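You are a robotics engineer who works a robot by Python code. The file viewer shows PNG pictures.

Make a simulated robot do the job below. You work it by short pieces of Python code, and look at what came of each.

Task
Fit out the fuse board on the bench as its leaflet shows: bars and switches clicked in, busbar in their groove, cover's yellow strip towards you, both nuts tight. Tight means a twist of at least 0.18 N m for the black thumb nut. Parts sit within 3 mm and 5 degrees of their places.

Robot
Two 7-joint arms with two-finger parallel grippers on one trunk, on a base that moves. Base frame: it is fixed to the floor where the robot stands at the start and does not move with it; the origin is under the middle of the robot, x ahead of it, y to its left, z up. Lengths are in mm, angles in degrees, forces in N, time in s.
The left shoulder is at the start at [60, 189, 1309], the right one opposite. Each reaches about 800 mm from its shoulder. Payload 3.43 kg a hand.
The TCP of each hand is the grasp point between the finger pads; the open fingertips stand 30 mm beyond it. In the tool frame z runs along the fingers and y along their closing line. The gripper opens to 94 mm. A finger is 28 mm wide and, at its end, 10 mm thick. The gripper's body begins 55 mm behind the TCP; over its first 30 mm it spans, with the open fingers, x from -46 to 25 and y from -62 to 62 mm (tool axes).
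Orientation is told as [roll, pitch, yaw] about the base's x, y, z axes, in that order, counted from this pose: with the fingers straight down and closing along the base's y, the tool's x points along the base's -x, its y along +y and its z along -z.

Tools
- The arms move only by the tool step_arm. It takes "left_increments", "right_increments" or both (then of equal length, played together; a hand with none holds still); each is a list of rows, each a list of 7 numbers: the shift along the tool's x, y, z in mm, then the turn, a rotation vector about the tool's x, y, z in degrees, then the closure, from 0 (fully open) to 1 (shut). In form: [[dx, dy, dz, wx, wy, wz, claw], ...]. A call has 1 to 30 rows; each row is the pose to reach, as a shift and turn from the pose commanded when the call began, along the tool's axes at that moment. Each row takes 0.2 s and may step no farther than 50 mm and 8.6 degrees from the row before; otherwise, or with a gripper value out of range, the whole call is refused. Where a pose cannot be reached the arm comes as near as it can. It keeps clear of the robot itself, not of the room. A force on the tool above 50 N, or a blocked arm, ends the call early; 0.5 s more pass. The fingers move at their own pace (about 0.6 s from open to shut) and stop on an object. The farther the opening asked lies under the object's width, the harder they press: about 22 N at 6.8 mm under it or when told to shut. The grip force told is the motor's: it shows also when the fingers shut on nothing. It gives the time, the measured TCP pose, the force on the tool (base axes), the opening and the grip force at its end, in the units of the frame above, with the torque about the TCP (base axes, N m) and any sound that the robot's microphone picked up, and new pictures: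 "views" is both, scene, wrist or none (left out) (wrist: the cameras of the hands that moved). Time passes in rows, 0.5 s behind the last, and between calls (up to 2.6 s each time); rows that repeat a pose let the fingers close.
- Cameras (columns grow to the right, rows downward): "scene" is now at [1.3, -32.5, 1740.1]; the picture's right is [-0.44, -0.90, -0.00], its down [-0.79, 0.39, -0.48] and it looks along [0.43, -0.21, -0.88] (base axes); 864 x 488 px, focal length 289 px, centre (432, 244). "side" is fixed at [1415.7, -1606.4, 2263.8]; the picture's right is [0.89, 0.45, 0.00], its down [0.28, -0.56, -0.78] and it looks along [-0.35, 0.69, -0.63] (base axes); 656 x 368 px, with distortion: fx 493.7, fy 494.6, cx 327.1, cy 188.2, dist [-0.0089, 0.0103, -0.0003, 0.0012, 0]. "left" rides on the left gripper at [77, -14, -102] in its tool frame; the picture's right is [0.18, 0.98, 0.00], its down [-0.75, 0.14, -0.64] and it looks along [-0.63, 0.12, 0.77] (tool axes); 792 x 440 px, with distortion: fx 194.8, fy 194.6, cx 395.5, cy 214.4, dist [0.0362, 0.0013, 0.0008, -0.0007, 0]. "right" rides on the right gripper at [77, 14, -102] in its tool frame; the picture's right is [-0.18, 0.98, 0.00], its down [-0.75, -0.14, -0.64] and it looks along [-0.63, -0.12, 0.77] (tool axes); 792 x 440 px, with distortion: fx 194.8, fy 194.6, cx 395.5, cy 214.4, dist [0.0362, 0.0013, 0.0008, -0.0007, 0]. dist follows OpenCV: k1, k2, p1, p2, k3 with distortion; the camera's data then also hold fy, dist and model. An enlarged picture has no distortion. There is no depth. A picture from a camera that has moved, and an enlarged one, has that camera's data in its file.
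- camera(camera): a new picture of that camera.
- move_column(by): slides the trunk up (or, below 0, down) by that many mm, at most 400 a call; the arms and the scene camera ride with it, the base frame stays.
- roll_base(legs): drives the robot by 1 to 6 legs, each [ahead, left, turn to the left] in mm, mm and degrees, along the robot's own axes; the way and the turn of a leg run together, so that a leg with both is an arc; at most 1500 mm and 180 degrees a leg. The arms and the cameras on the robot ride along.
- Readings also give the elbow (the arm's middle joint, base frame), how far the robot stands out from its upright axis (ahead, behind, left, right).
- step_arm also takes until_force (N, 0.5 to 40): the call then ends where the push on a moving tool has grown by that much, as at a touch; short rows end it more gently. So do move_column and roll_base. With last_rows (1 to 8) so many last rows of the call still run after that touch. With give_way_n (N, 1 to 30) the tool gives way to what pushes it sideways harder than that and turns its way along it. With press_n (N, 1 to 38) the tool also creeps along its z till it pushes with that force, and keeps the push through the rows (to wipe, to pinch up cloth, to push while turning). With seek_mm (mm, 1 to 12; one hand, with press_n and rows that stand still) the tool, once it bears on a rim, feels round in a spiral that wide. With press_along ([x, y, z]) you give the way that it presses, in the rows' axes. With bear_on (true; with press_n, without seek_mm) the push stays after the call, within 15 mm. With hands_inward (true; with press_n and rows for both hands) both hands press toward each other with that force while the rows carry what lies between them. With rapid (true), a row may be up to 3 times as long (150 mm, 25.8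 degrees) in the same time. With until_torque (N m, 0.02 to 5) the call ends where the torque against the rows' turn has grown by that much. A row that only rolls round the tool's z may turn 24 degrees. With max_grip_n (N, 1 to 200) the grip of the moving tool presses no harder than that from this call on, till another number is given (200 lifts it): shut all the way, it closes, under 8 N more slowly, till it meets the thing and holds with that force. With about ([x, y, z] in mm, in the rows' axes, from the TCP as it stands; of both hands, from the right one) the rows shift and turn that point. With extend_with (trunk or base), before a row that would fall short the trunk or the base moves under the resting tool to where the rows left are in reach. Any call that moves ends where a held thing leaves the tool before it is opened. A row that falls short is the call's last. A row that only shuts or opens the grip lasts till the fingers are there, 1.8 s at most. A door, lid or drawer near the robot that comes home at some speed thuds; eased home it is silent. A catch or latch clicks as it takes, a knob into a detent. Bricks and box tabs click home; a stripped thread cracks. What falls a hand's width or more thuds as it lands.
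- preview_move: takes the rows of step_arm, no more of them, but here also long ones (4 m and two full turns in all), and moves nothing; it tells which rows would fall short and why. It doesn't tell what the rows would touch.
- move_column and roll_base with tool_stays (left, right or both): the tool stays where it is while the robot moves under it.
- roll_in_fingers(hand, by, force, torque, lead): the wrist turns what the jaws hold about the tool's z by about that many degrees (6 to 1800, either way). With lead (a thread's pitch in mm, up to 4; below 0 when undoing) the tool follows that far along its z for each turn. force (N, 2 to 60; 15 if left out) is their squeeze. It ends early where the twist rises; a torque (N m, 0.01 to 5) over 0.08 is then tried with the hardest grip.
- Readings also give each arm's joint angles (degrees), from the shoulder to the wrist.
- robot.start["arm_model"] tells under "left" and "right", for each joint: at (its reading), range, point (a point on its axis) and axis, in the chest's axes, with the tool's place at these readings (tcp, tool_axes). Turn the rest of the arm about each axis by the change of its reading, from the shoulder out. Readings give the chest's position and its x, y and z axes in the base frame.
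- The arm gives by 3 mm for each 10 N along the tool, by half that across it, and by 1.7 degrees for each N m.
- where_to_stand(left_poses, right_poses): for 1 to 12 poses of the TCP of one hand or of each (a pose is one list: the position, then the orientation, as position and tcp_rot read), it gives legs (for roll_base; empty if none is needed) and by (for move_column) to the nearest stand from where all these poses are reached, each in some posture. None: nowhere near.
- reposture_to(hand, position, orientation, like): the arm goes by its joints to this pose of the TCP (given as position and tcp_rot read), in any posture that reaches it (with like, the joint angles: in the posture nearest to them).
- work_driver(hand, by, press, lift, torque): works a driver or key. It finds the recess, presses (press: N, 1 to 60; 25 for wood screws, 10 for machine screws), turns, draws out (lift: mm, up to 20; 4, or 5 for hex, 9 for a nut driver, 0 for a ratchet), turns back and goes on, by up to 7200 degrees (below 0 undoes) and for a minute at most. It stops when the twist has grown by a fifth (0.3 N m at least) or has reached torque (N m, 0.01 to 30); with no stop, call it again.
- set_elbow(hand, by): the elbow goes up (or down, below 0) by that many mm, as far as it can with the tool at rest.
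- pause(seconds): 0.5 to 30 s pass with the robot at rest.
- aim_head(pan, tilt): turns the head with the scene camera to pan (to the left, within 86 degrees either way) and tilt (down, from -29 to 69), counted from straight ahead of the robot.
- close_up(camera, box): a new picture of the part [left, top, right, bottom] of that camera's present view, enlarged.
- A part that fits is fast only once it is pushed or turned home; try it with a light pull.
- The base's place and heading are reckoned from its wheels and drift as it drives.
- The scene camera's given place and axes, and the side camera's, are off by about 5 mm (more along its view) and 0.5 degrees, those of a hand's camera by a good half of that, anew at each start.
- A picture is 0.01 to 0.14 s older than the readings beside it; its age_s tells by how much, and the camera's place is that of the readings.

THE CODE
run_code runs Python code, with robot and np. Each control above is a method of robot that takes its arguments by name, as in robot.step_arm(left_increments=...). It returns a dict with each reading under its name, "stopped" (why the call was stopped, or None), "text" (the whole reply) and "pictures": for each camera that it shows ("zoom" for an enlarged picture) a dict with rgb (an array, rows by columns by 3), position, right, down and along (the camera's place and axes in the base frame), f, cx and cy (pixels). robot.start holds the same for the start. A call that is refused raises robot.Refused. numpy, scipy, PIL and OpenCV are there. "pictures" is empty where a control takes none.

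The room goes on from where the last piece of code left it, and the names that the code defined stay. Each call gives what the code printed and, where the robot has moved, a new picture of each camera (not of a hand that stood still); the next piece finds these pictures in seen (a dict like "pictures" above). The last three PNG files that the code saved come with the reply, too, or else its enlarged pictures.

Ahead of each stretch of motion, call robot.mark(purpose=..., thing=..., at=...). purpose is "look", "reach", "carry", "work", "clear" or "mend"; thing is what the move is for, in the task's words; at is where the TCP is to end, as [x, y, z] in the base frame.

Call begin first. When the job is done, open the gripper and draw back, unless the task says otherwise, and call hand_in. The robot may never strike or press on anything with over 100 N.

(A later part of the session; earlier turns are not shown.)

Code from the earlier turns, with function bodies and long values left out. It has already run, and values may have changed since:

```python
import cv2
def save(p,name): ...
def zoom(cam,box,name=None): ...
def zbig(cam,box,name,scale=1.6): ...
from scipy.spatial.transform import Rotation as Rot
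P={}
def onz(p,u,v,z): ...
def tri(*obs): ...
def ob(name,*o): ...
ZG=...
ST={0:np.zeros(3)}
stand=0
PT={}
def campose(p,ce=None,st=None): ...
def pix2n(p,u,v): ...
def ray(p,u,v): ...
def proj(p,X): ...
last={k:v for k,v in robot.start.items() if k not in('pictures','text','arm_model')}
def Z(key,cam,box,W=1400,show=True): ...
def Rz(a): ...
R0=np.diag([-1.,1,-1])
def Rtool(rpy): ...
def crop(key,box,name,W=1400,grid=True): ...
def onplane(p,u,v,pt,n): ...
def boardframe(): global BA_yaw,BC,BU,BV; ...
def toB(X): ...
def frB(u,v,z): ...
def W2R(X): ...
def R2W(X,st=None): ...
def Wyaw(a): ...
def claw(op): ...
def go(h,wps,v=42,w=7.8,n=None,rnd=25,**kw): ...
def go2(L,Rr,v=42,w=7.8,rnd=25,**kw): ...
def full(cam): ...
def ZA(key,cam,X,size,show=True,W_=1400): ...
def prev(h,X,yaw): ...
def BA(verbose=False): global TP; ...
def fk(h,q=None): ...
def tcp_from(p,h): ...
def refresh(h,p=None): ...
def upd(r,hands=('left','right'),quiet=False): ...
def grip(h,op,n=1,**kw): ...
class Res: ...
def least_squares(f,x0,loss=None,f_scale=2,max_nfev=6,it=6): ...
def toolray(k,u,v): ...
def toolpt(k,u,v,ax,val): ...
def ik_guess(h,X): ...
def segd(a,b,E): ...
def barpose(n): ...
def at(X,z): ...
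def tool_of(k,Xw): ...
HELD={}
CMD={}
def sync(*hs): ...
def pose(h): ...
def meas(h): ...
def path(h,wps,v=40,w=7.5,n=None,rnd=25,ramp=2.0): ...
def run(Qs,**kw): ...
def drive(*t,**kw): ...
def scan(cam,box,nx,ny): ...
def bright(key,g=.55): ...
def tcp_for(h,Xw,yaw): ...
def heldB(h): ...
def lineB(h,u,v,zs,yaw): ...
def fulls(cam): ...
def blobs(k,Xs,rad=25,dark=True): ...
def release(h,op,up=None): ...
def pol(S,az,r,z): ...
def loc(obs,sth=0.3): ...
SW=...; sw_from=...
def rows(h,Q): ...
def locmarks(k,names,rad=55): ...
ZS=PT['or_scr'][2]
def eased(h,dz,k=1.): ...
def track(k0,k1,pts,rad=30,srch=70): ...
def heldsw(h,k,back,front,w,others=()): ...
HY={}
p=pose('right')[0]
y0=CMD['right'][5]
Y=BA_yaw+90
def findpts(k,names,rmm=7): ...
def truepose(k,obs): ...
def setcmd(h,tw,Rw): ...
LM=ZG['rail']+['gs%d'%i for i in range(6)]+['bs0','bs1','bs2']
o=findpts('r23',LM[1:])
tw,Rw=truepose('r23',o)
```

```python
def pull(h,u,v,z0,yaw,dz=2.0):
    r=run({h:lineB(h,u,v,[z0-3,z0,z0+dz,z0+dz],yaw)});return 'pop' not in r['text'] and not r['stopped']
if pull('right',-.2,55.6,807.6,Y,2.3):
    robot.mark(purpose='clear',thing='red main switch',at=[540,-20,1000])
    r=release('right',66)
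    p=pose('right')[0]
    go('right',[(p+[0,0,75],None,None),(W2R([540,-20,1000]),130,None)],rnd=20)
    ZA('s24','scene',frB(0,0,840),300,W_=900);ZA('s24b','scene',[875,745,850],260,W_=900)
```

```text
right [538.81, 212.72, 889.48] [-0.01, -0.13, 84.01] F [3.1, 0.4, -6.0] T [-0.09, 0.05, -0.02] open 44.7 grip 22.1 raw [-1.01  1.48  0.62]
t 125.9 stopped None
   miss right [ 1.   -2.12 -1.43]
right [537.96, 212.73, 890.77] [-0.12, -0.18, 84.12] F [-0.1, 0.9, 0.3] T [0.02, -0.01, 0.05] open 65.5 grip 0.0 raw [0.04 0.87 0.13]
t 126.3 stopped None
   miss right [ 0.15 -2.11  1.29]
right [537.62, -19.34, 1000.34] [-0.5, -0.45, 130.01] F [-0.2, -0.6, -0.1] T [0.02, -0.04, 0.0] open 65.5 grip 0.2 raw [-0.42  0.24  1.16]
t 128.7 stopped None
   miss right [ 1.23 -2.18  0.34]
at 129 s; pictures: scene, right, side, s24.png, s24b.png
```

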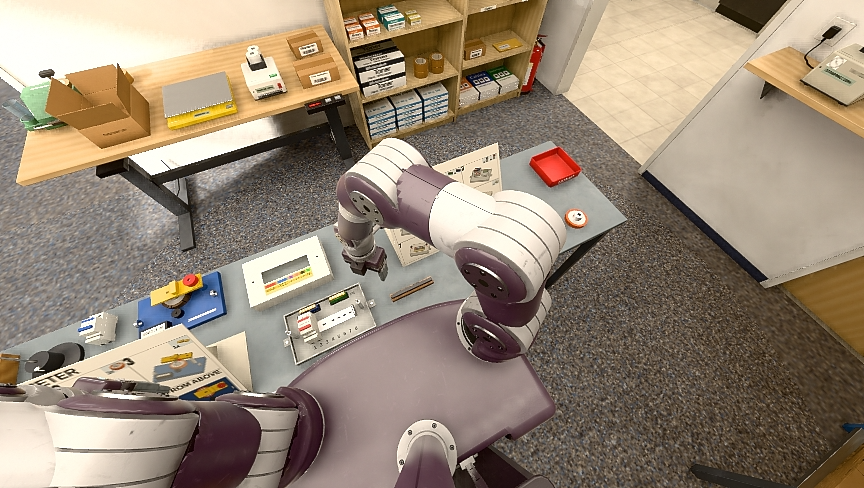

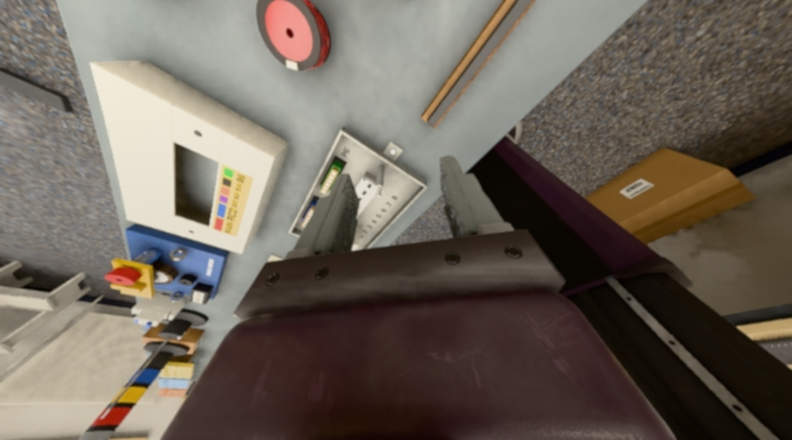

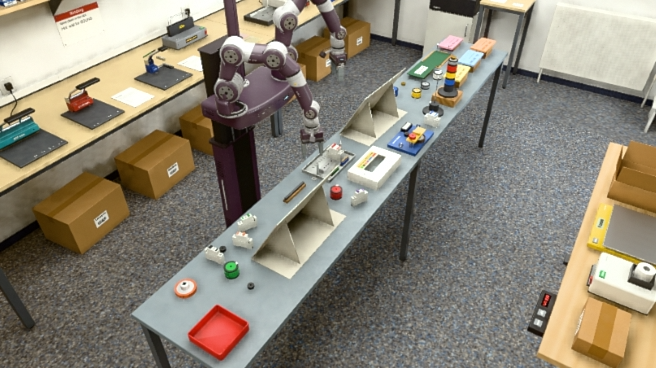

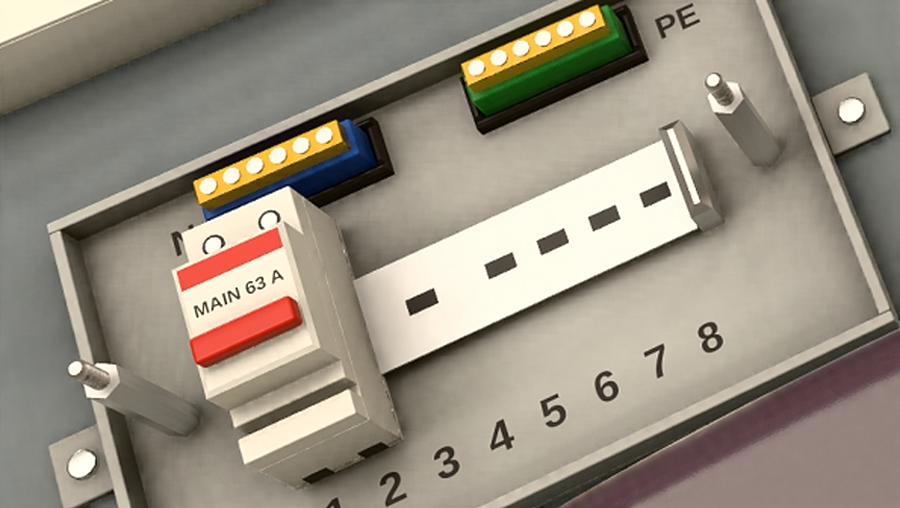

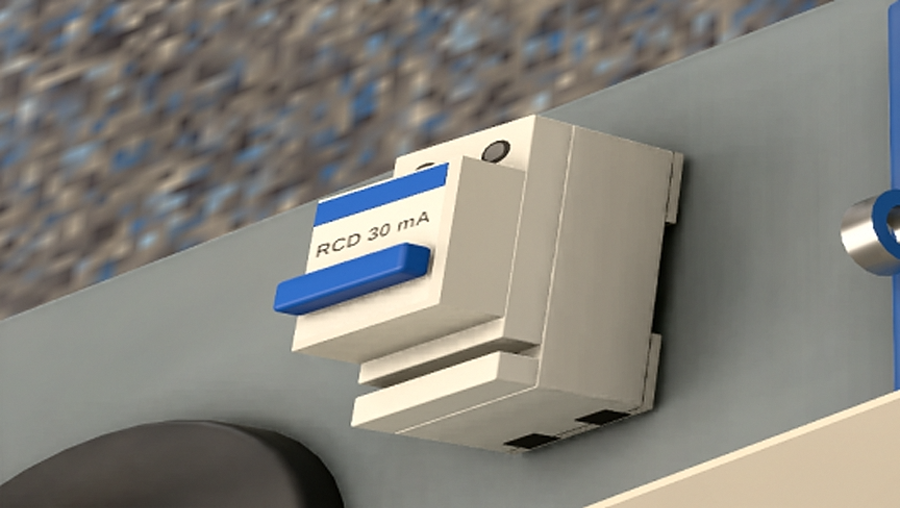

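```python
SW['rcd']=sw_from('s24b',[(351,428),(496,380)],[(396,157),(534,115)])
SW['purple']=sw_from('s1b',[(724,169),(711,245)],[(394,188),(377,261)])
print(SW['rcd'],SW['purple'],PT['pu_str']-Rz(SW['purple'][1])@[17,0,0])
robot.mark(purpose='reach',thing='blue RCD switch and purple breaker',at=[float(a) for a in W2R(at(SW['rcd'][0],882))])
r=drive((412,215,-5.6))
print(fk('left')[1],fk('right')[1])
print(prev('left',W2R(at(SW['rcd'][0],882)),SW['rcd'][1]+90),prev('left',W2R(at(SW['rcd'][0],1050)),SW['rcd'][1]+90),prev('right',W2R(at(SW['purple'][0],882)),SW['purple'][1]+90))
ZA('s25','scene',[750,100,850],520,W_=1000)
```

```text
(array([870.61, 746.48, 850.56]), np.float64(-10.35166472980849), np.float64(82.31792866275028)) (array([782.76, -42.09, 850.56]), np.float64(60.61441036511774), np.float64(82.11459022257458)) [782.67 -40.47 870.52]
left [663.69, 612.11, 1150.78] [0.42, 0.24, 49.83] F [0.2, 0.2, -0.2] T [0.0, -0.05, -0.02] open 67.1 grip 0.0 raw [ 1.11 -0.21  1.02]
right [765.81, 146.88, 1001.41] [-0.11, -0.21, 129.56] F [-0.6, -0.1, 0.4] T [-0.03, -0.03, 0.0] open 65.5 grip 0.0 raw [ 1.89  1.62 -0.31]
t 131.3 stopped None
[ 494.53  398.31 1300.31] [ 453.45   22.84 1301.27]
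every row is in reach every row is in reach every row is in reach
at 131 s; pictures: scene, right, left, side, s25.png
```

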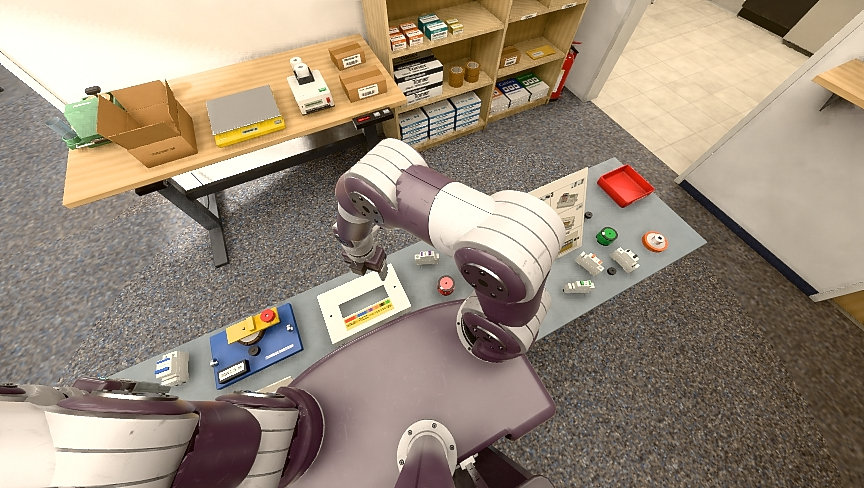

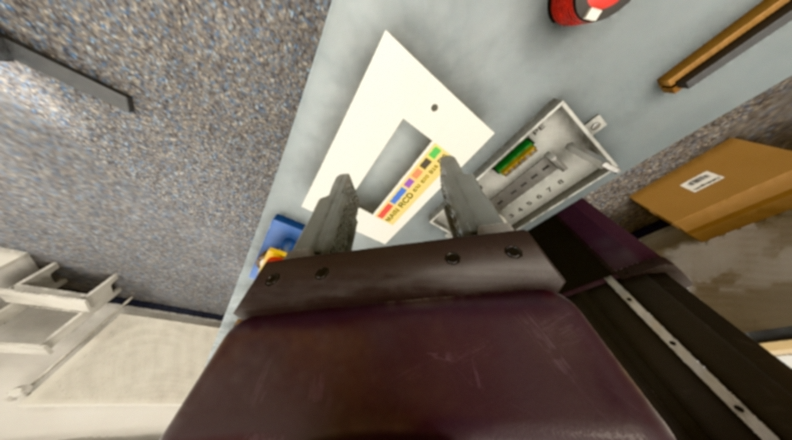

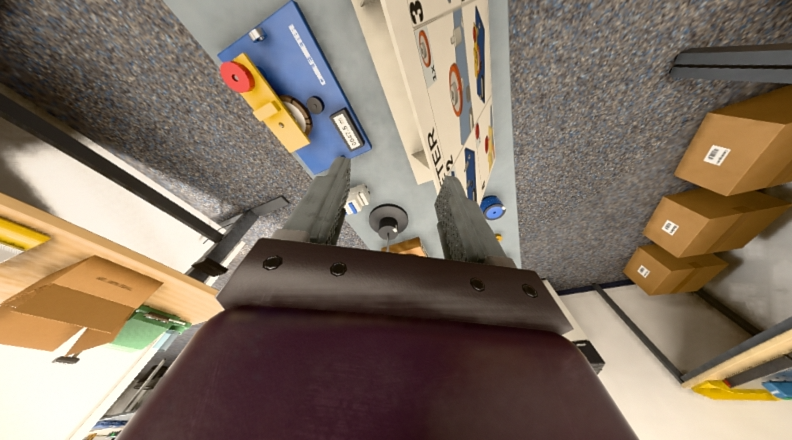

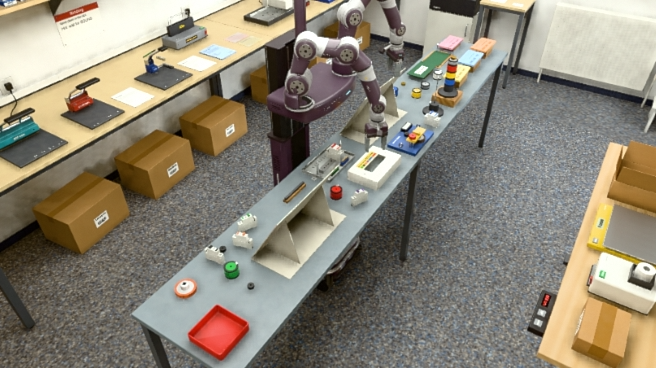

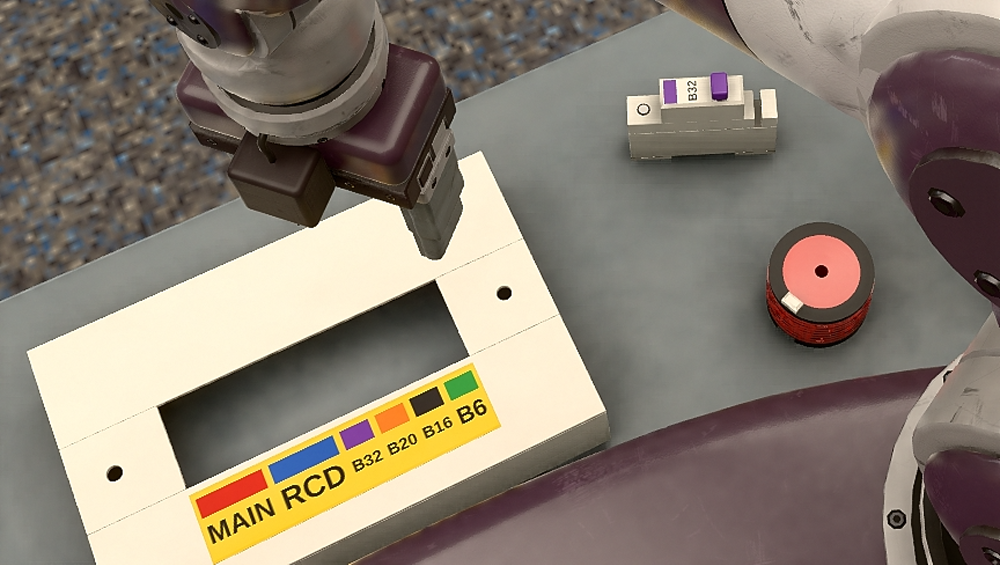

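```python
loc([('covHL','s25',115,473.5),('covHR','s25',504,293),('rspool','s25',821.5,271),('pu_str','s25',670,92),('covBL','s25',27,351)])
def swgrip(c,ph,z,off): return W2R(at(c+Rz(ph)@[0,-off,0],z))
c1,p1,_=SW['rcd'];c2,p2,_=SW['purple']
go2([(W2R([790,690,1150]),68,None),(swgrip(c1,p1,1050,6),Wyaw(p1+90),None),(swgrip(c1,p1,935,1),None,None)],
    [(swgrip(c2,p2,990,7),Wyaw(p2+90),None),(swgrip(c2,p2,935,7),None,None)],v=36,rnd=20)
Z('l26','left',[320,100,480,200],W=1000);Z('r26','right',[320,100,480,200],W=1000);
```

```text
drift [ 6.   -1.89  0.09] shift at points [2.88 1.06] max res 0.30527087997635505
left [865.16, 743.77, 934.05] [0.09, -0.02, 79.7] F [0.8, 0.3, -1.1] T [-0.02, -0.01, -0.02] open 67.1 grip 0.0 raw [ 1.14 -0.27 -0.05]
right [782.94, -44.86, 934.2] [-0.07, -0.06, 150.78] F [0.6, 0.1, 0.2] T [-0.01, -0.03, -0.01] open 65.5 grip 0.1 raw [-1.14 -0.04 -0.3 ]
t 134.4 stopped None
   miss left [-0.4  -2.3  -0.95]
   miss right [ 0.15 -0.04 -0.8 ]
at 134 s; pictures: scene, right, left, side, l26.png, r26.png
```

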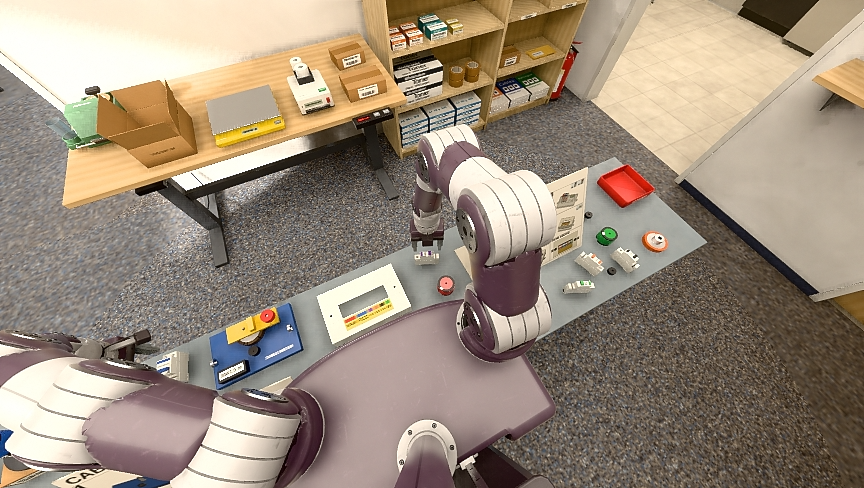

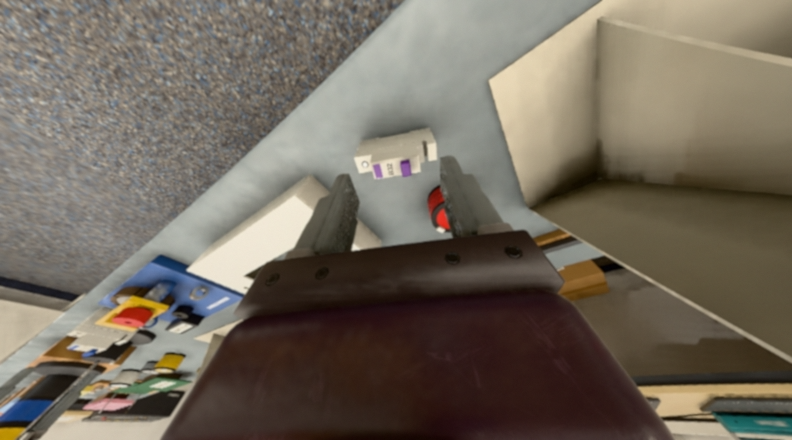

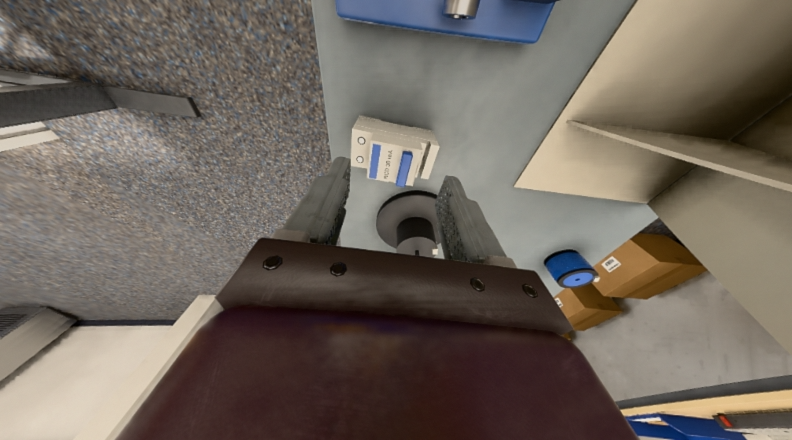

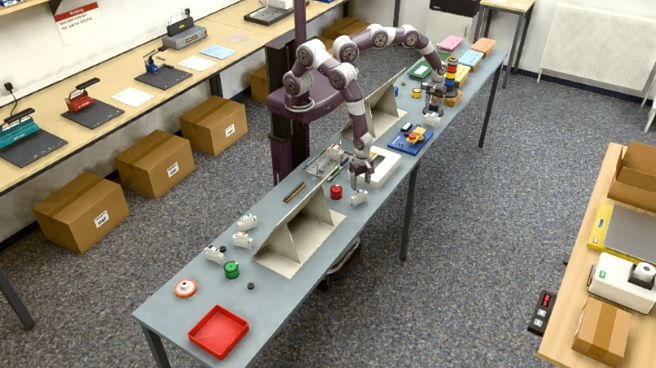

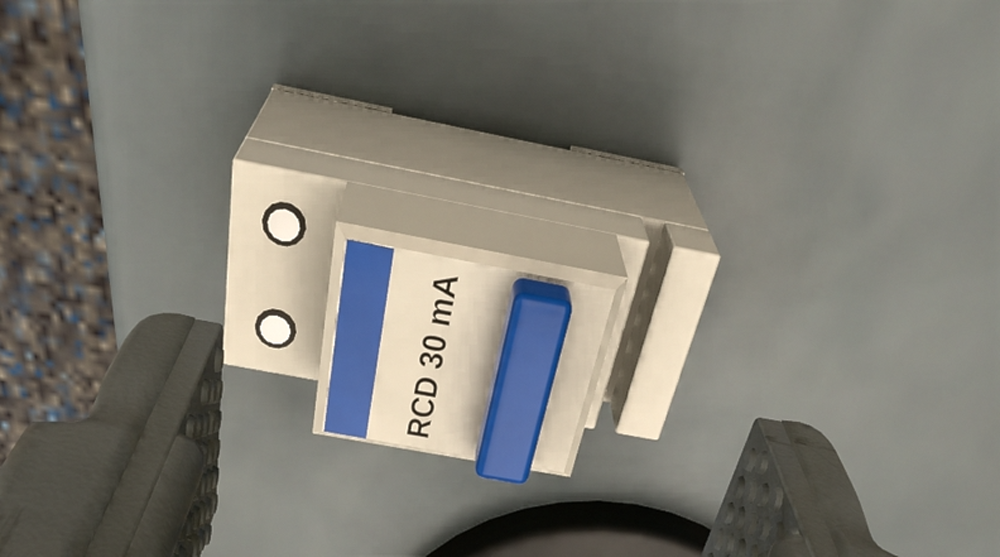

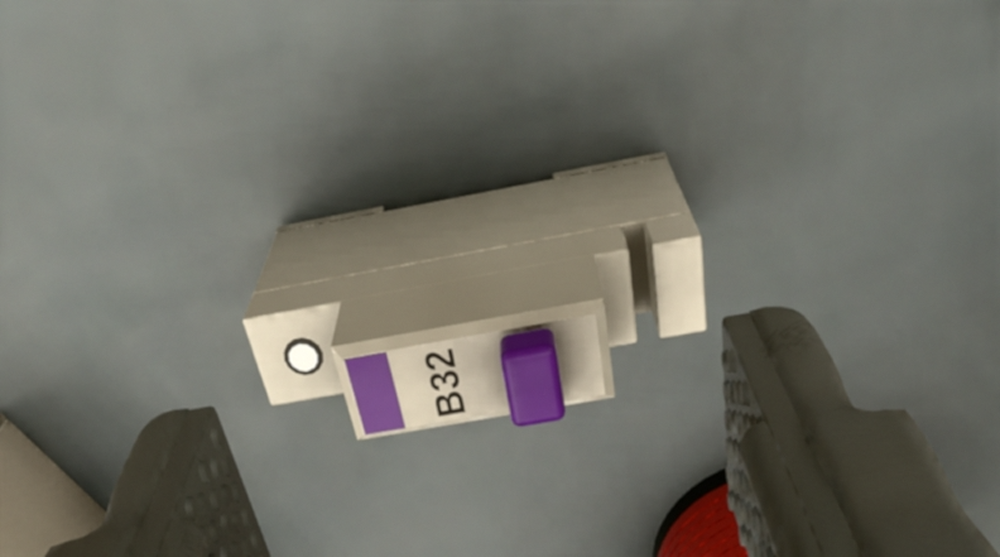

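```python
c1,p1,l1=sw_from('l26',[(719,256),(659,440)],[(233,158),(225,365)]);c2,p2,l2=sw_from('r26',[(701,236),(707,329)],[(243,320),(271,405)]);print(c1,p1,l1,c2,p2,l2)
print('widths',np.linalg.norm(onz('l26',719,256,ZS)-onz('l26',659,440,ZS)),np.linalg.norm(onz('r26',701,236,ZS)-onz('r26',707,329,ZS)))
sync('left','right')
r=go2([(swgrip(c1,p1,910,1),Wyaw(p1+90),None),(swgrip(c1,p1,882.5,1),None,None)],[(swgrip(c2,p2,910,7),Wyaw(p2+90),None),(swgrip(c2,p2,882.5,7),None,None)],v=13,rnd=4)
grip(('left','right'),0)
Z('l27','left',[305,110,485,225],W=1200);Z('r27','right',[305,120,485,235],W=1200);
```

```text
[872.31 745.07 850.56] -10.679662608765277 81.263229721983 [785.38 -41.9  850.56] 61.06952542897983 81.82685396284003
widths 35.74660537932632 17.099156212562043
left [866.03, 746.85, 884.3] [0.02, -0.07, 79.16] F [0.0, 0.2, 0.3] T [-0.01, -0.01, -0.02] open 67.1 grip 0.1 raw [ 1.37 -0.75  0.8 ]
right [786.24, -44.76, 882.74] [-0.05, -0.1, 150.58] F [0.7, -0.4, 0.2] T [0.0, 0.02, -0.02] open 65.5 grip 0.0 raw [-0.34  0.96 -1.74]
t 136.6 stopped None
   miss left [-1.22  2.19  1.8 ]
   miss right [ 0.8  -0.17  0.24]
  > left_mean force: [0.01, 0.28, 1.03]
  > right_mean force: [-0.23, -0.08, 1.05]
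left [866.56, 745.89, 884.7] [0.11, 0.09, 79.2] F [-0.6, -0.6, 1.8] T [0.01, -0.08, 0.0] open 44.6 grip 22.3 raw [-0.16 -1.49  1.  ]
right [785.65, -43.25, 882.25] [0.04, 0.03, 150.72] F [-0.6, -0.1, 2.0] T [0.1, 0.04, 0.02] open 44.4 grip 22.0 raw [ 0.25 -0.15 -0.85]
t 137.7 stopped None
at 138 s; pictures: scene, right, left, side, l27.png, r27.png
```

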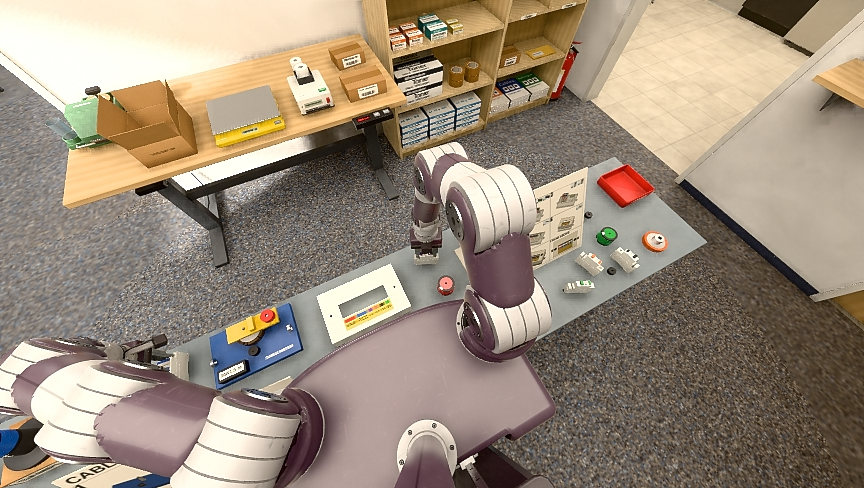

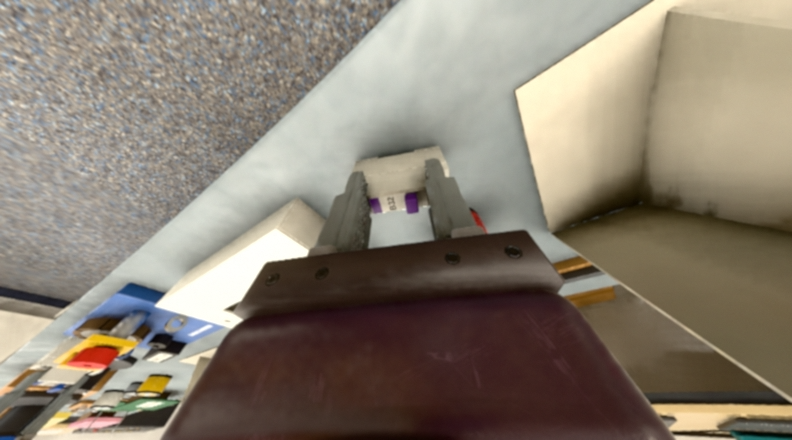

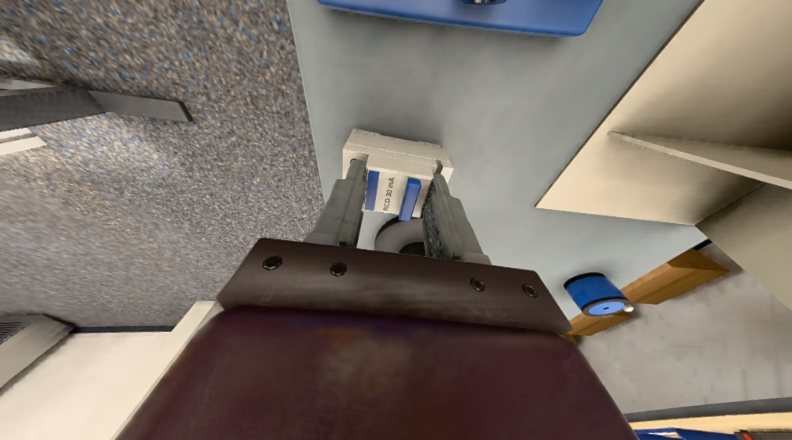

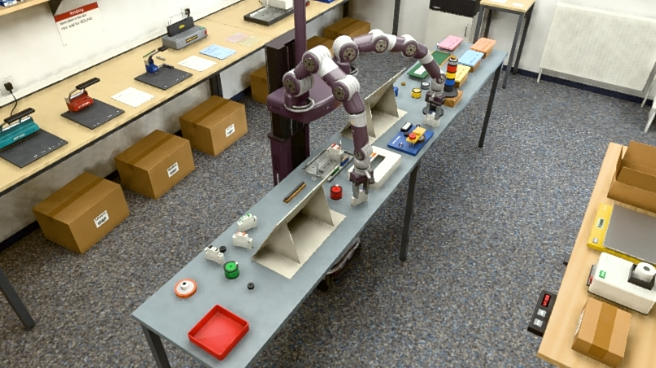

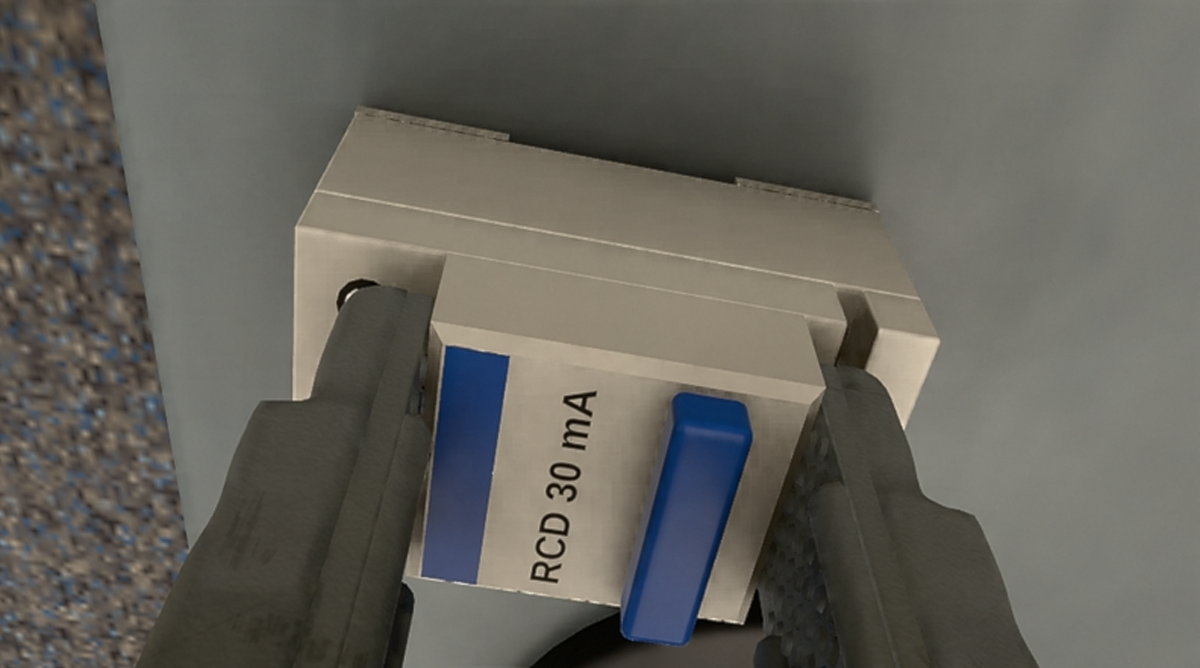

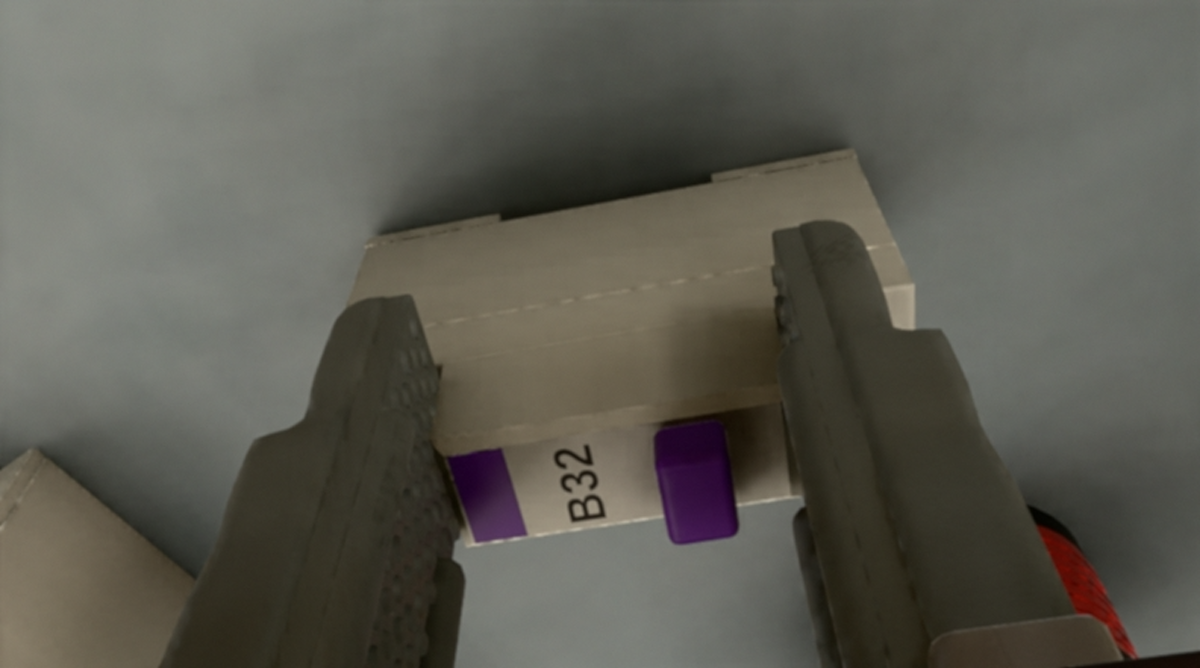

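```python
heldsw('left','l27',(296,226),(941,341),36.0,[(509,134),(735,177),(355,113),(877,210)])
print('stripe',[toolpt('l27',*q,2,HELD['left'][2]-69.1) for q in ((446,346),(510,355),(477,584),(420,576))])
ZG_={'left':HELD['left'][2],'right':(last['right_position'][2]+last['right_raw'][2])/2-ZS+49.2}
def heldsw2(h,k,notchB,notchF,stripe,w,zb=None):
    zb=ZG_[h] if zb is None else zb
    a,b=toolpt(k,*notchB,2,zb-2.9),toolpt(k,*notchF,2,zb-2.9);s=np.array([toolpt(k,*q,2,zb-69.1) for q in stripe])
    m=(a+b)/2;print('notch',a,b,'foot centre x',m[0]-w/2,'stripe centre',s.mean(0))
    HELD[h]=np.array([m[0]-w/2,m[1],zb]);print('HELD',HELD[h])
heldsw2('right','r27',(499,214),(712,175),[(448,456),(502,448),(527,535),(473,542)],17.4)
robot.mark(purpose='carry',thing='blue RCD switch and purple breaker',at=[float(a) for a in W2R(frB(0,18,892))])
pl,pr=pose('left')[0],pose('right')[0]
r=go2([(pl+[-4,-3,110],None,None),(W2R([835,640,1035]),None,None),(W2R([775,355,1035]),Wyaw(Y),None)],
      [(pr+[0,0,70],None,None),(W2R([765,10,1020]),125,None),(W2R([750,30,1030]),90,None)],v=34,rnd=16)
if not r['stopped']: drive((186,42,-5.6))
ZA('s28','scene',frB(0,-80,830),520,W_=900)
```

```text
shoulder [ 17.35 -41.04  34.64] [17.31 40.52 34.64] 81.55392047111958
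   (509, 134) [ 17.33 -18.39  81.71]
   (735, 177) [17.33 17.48 81.79]
   (355, 113) [ 17.33 -41.28  78.  ]
   (877, 210) [17.33 40.38 79.06]
HELD [-0.67 -0.26 83.84] yaw in hand -0.029238639325915708
stripe [array([ 15.51, -20.71,  14.74]), array([ 15.73, -13.67,  14.74]), array([-17.27, -13.56,  14.74]), array([-17.31, -20.87,  14.74])]
notch [  2.6  -17.64  77.57] [ 2.76 18.16 77.57] foot centre x -6.016865162640482 stripe centre [ -6.56 -16.73  11.37]
HELD [-6.02  0.26 80.47]
left [768.3, 355.91, 1037.77] [-0.02, 0.02, 84.19] F [-0.5, 0.4, -2.5] T [0.03, 0.01, -0.01] open 44.6 grip 22.5 raw [-1.1   0.19  0.93]
right [745.21, 31.53, 1028.55] [-0.05, -0.03, 89.91] F [-0.3, 0.0, -1.0] T [-0.01, -0.02, 0.02] open 44.4 grip 21.8 raw [-0.01  0.87  1.05]
t 142.2 stopped None
   miss left [-1.24  0.19  2.77]
   miss right [ 1.16  0.77 -1.45]
left [536.73, 185.39, 1038.91] [-0.01, 0.14, 84.37] F [0.4, -0.1, -2.8] T [-0.02, -0.01, 0.01] open 44.6 grip 21.5 raw [1.47 0.91 0.19]
right [514.73, -138.61, 1029.53] [0.05, -0.03, 90.13] F [1.5, 0.0, -1.4] T [-0.03, 0.02, -0.01] open 44.4 grip 22.0 raw [1.07 0.21 0.47]
t 144.8 stopped None
at 145 s; pictures: scene, right, left, side, s28.png
```

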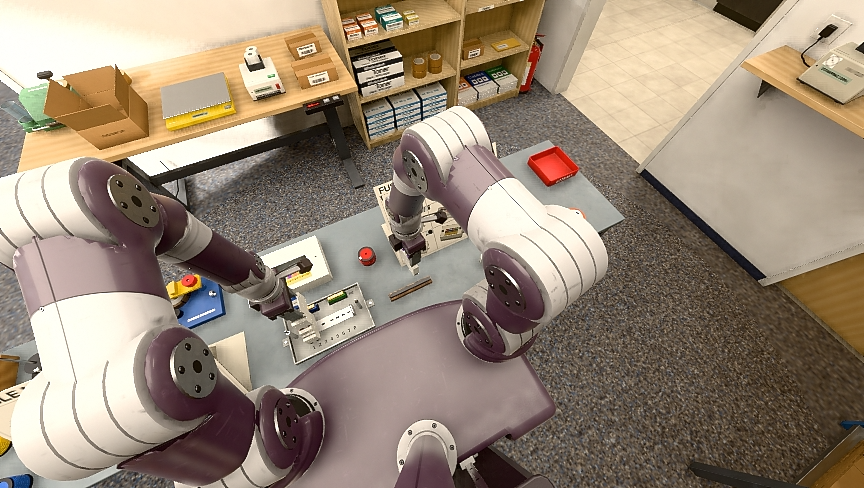

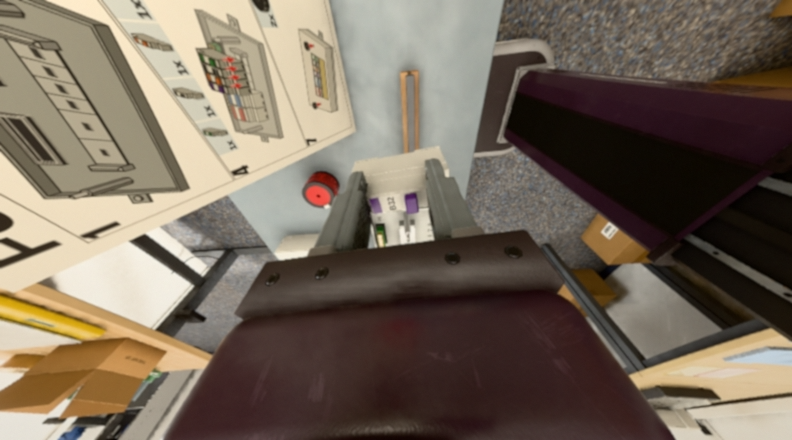

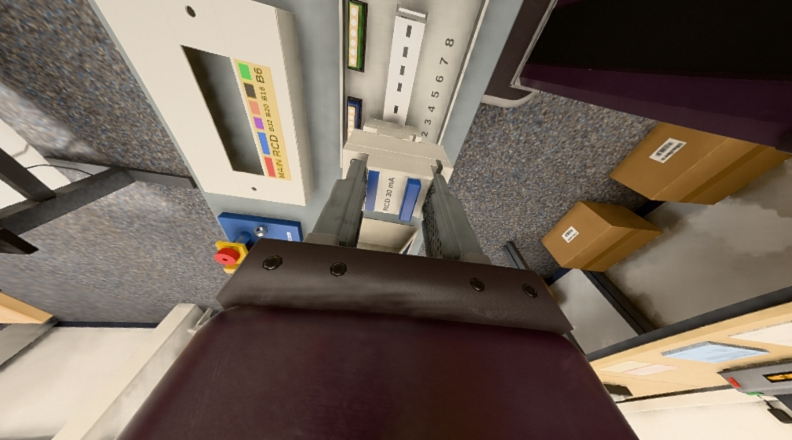

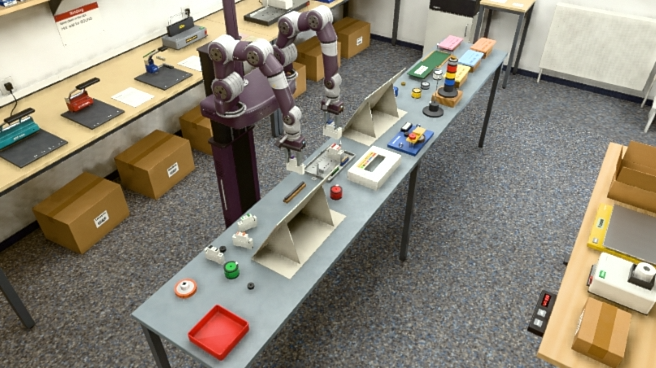

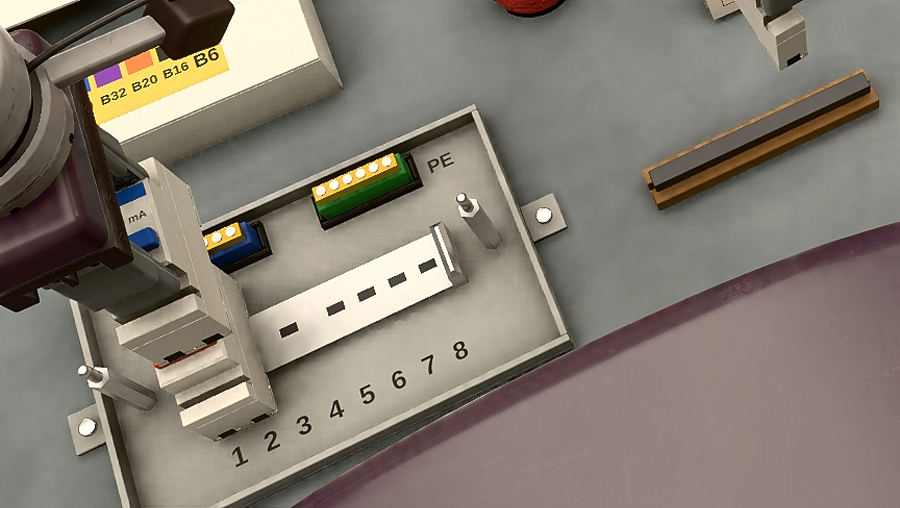

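```python
loc([('m2','s28',289,330.5),('m3','s28',335.5,308.5),('m4','s28',366.5,294),('m5','s28',397,280),('m6','s28',427.5,266),('postL','s28',82,369),('postR','s28',461,198),('rimBR','s28',475,104)])
go('left',[(tcp_for('left',frB(-.28,11,900),Y),Wyaw(Y),None),(tcp_for('left',frB(-.28,12,835),Y),None,None),(tcp_for('left',frB(-.28,13,819),Y),None,None)],v=20,rnd=8)
Z('l29','left',[290,0,530,225],W=1200);o=findpts('l29',LM[2:]);setcmd('left',*truepose('l29',o))
```

```text
drift [ 0.03 -5.03  0.31] shift at points [-6.47 -1.  ] max res 0.4876437108821392
left [534.43, 172.19, 902.19] [-0.06, 0.07, 84.43] F [0.9, 0.1, -1.9] T [0.0, -0.03, 0.0] open 44.6 grip 21.6 raw [ 1.47 -0.79  1.41]
t 146.9 stopped None
   miss left [-1.84  1.5  -0.65]
landmarks ['m3', 'm4', 'm5', 'm6', 'gs0', 'gs1', 'gs2', 'gs3', 'gs4', 'bs0', 'bs1', 'bs2'] corr [ 0.83  1.02  0.64 -0.02  0.04 -0.23] maxres 0.9
held at [ -1.26  15.28 818.97] rpy [-0.02  0.1 ] yaw to board 90.07
at 147 s; pictures: scene, left, side, l29.png
```

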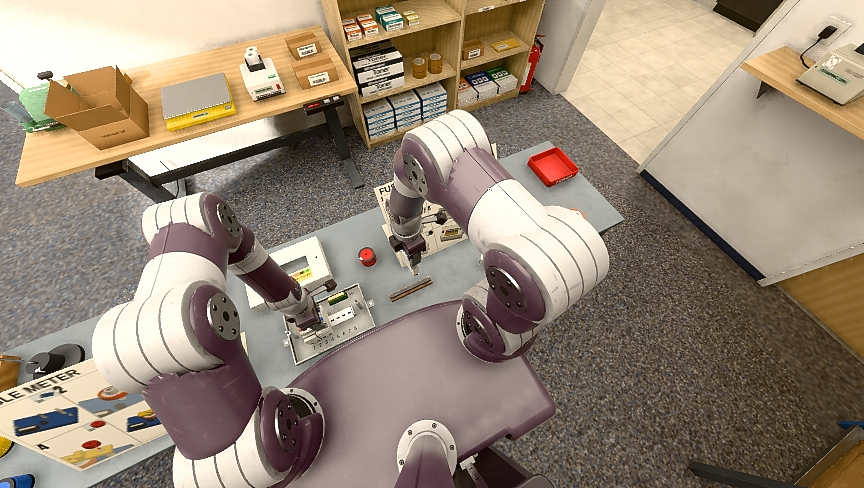

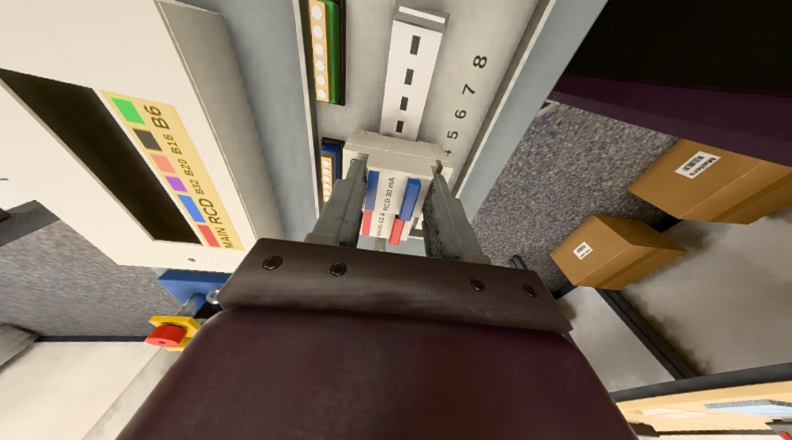

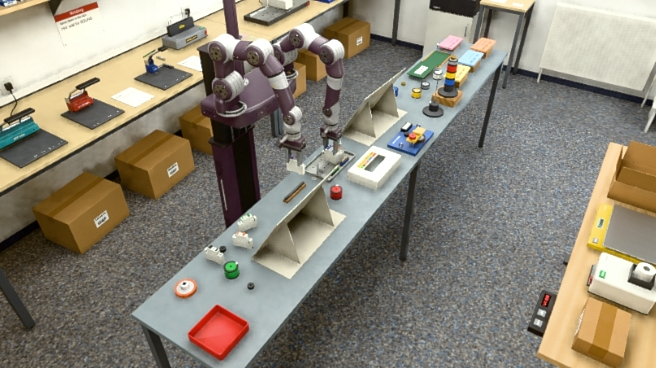

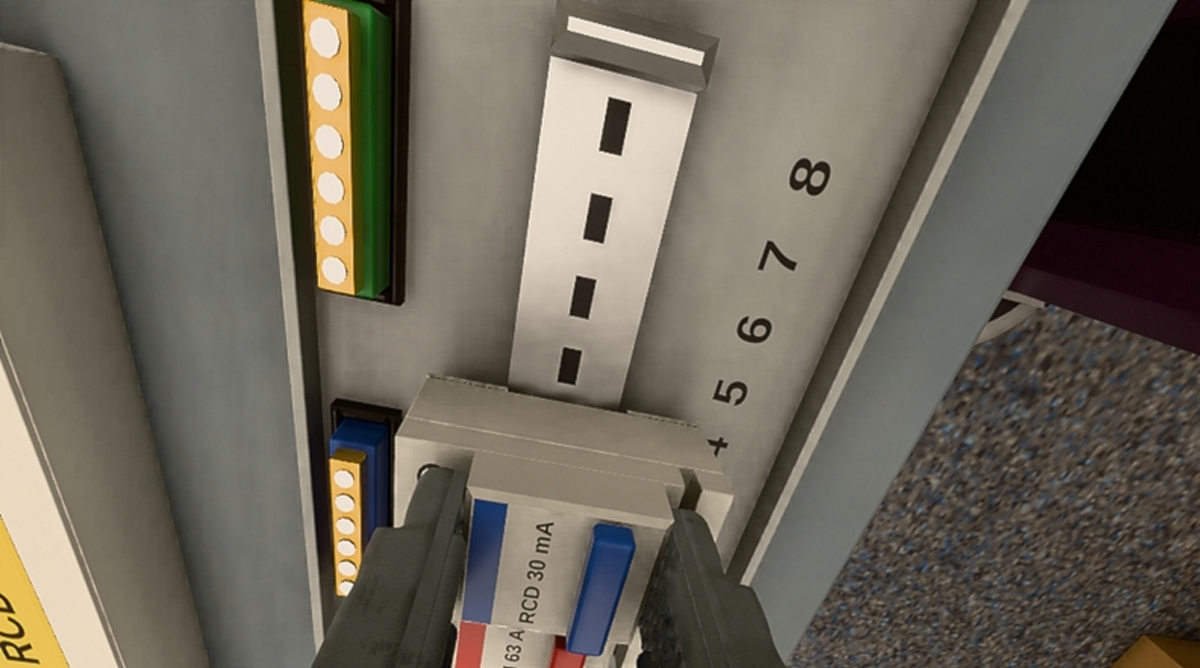

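```python
print(toolpt('l29',507,387,2,HELD['left'][2]-2.4),toolpt('l29',627,411,2,HELD['left'][2]-2.4))
def seat(h,name,u,v,box,key,lm):
    robot.mark(purpose='work',thing=name,at=[float(a) for a in tcp_for(h,frB(u,v,807.5),Y)])
    r=run({h:lineB(h,u,v,[817.5,816,814.5,813,811.5,810,808,806,804,802.5,801],Y)},until_force=26)
    Z(key,h,box,W=1000);tw,Rw=truepose(key,findpts(key,lm));b=toB(tw+Rw@HELD[h]);print('seated at',b)
    if 'snap' in r['text']: return pull(h,u,v,b[2],Y,2.3)
    return False
ok=seat('left','blue RCD switch',-.5,18.3,[290,0,530,225],'l30',LM[2:]);print(ok)
```

```text
[ 17.39 -18.58  81.44] [17.08 17.65 81.44]
  > heard: snap
left [536.37, 175.67, 889.92] [0.15, -0.06, 84.37] F [-3.7, 3.2, 22.8] T [0.12, 0.24, -0.02] open 44.6 grip 21.8 raw [ 1.23 -0.27  1.48]
t 149.5 stopped None
   miss left [-0.23 -0.31  5.08]
landmarks ['m3', 'm4', 'm5', 'm6', 'gs0', 'gs1', 'gs2', 'gs3', 'gs4', 'bs0', 'bs1', 'bs2'] corr [ 0.32  0.54  1.18 -0.02  0.04 -0.2 ] maxres 0.8
seated at [ -0.49  18.58 807.24]
left [536.33, 175.62, 889.91] [0.14, 0.02, 84.39] F [-1.0, 4.5, -3.6] T [0.3, -0.03, -0.05] open 44.7 grip 21.6 raw [ 1.27 -0.22  1.49]
t 150.4 stopped None
   miss left [-0.27 -0.36 -3.47]
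True
at 150 s; pictures: scene, left, side, l30.png
```

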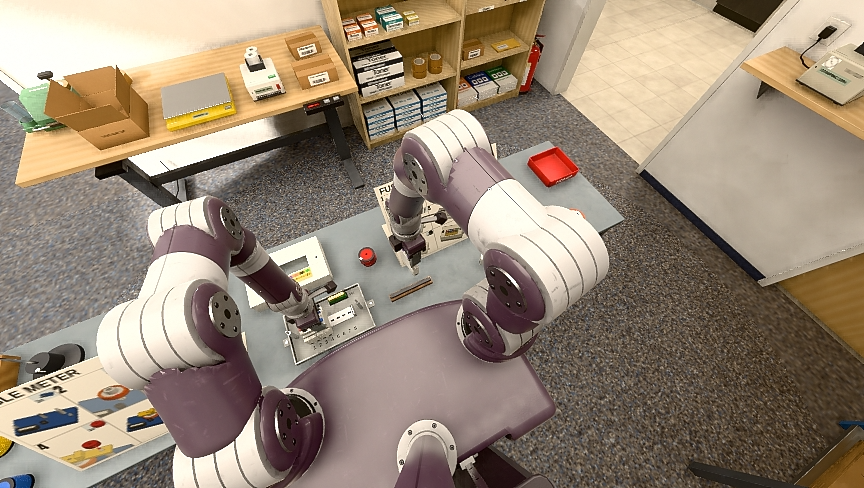

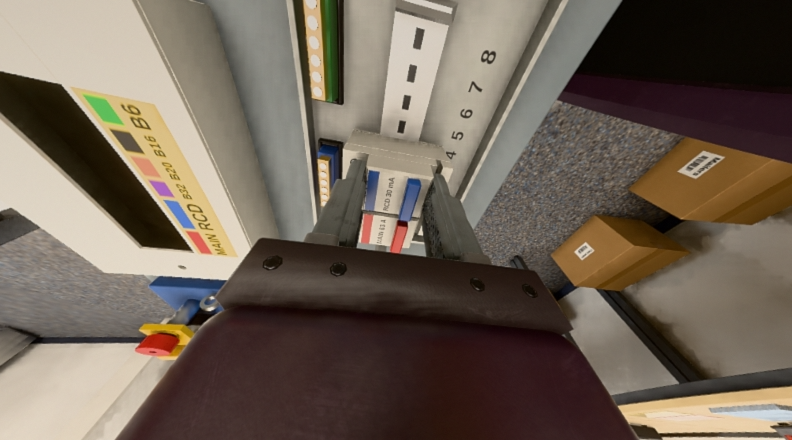

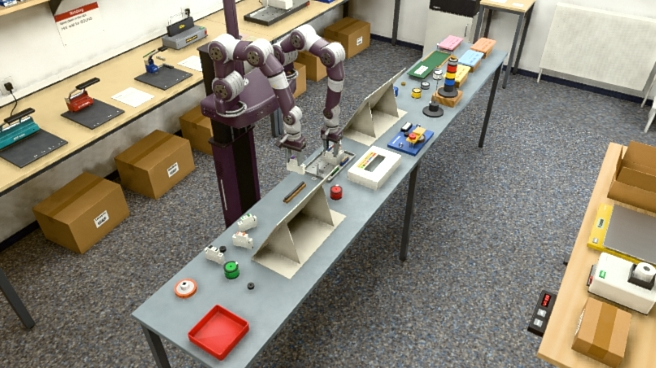

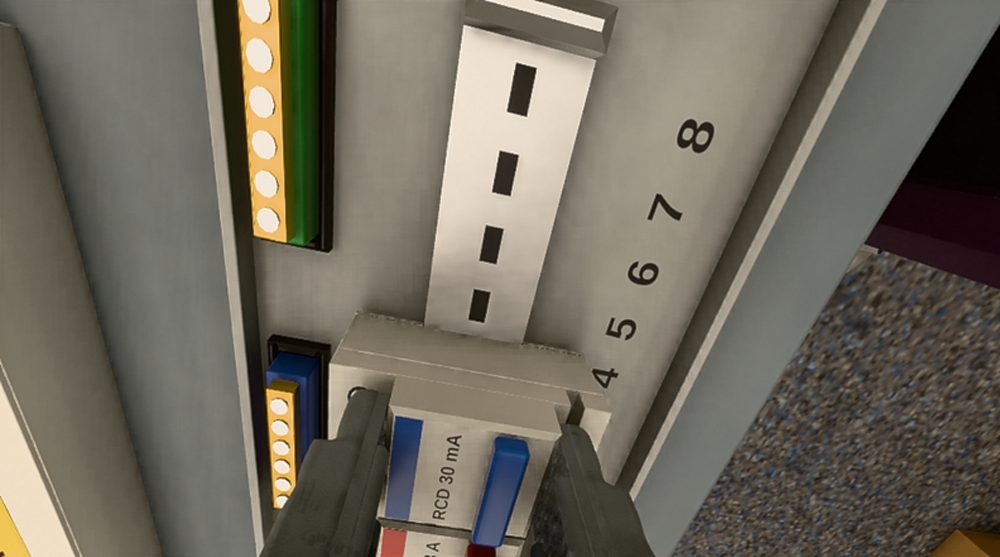

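```python
robot.mark(purpose='clear',thing='blue RCD switch',at=[500,420,1135])
r=release('left',66)
robot.mark(purpose='carry',thing='purple breaker B32',at=[float(a) for a in tcp_for('right',frB(-.28,-9.4,807.5),Y)])
p=pose('left')[0]
Ql=path('left',[(p+[0,0,90],None,None),(W2R([520,320,1100]),None,None),(W2R([480,420,1135]),None,80)],rnd=20)
Qr=path('right',[(tcp_for('right',frB(-.28,-75,935),Y),Wyaw(Y),None),(tcp_for('right',frB(-.28,-18,900),Y),None,None),(tcp_for('right',frB(-.28,-16,840),Y),None,None),(tcp_for('right',frB(-.28,-15,819),Y),None,None)],v=30,rnd=12,ramp=3)
Qr=np.vstack([np.tile(np.r_[CMD['right'],1],(4,1)),Qr]);Ql=np.vstack([Ql,np.tile(Ql[-1],(len(Qr)-len(Ql),1))])
run({'left':Ql,'right':Qr})
Z('r31','right',[260,0,500,235],W=1200);o=findpts('r31',LM[3:12]);setcmd('right',*truepose('r31',o))
```

```text
left [538.58, 174.62, 887.78] [0.24, 0.06, 84.01] F [0.2, 0.4, -0.4] T [0.02, 0.02, 0.02] open 66.1 grip 0.1 raw [-0.78 -0.52  1.42]
t 151.1 stopped None
   miss left [ 1.98 -1.36 -2.13]
left [484.77, 420.97, 1133.62] [0.03, -0.15, 83.87] F [-0.1, 0.1, 0.2] T [-0.03, -0.01, 0.02] open 78.7 grip 0.1 raw [-0.17 -0.47  1.38]
right [532.85, 135.6, 897.38] [-0.31, 0.08, 84.28] F [-0.3, -1.1, -0.9] T [0.0, 0.01, 0.0] open 44.4 grip 21.8 raw [ 0.15  1.1  -0.28]
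t 156.3 stopped None
   miss left [ 2.47 -1.42 -1.38]
   miss right [-0.52 -1.86 -2.09]
landmarks ['gs0', 'gs1', 'gs2', 'gs3', 'gs4', 'gs5'] corr [-0.66  2.73 -0.49  0.    0.   -0.  ] maxres 0.3
held at [ -1.11 -14.36 816.41] rpy [-0.31  0.08] yaw to board 90.15
at 156 s; pictures: scene, right, left, side, r31.png
```

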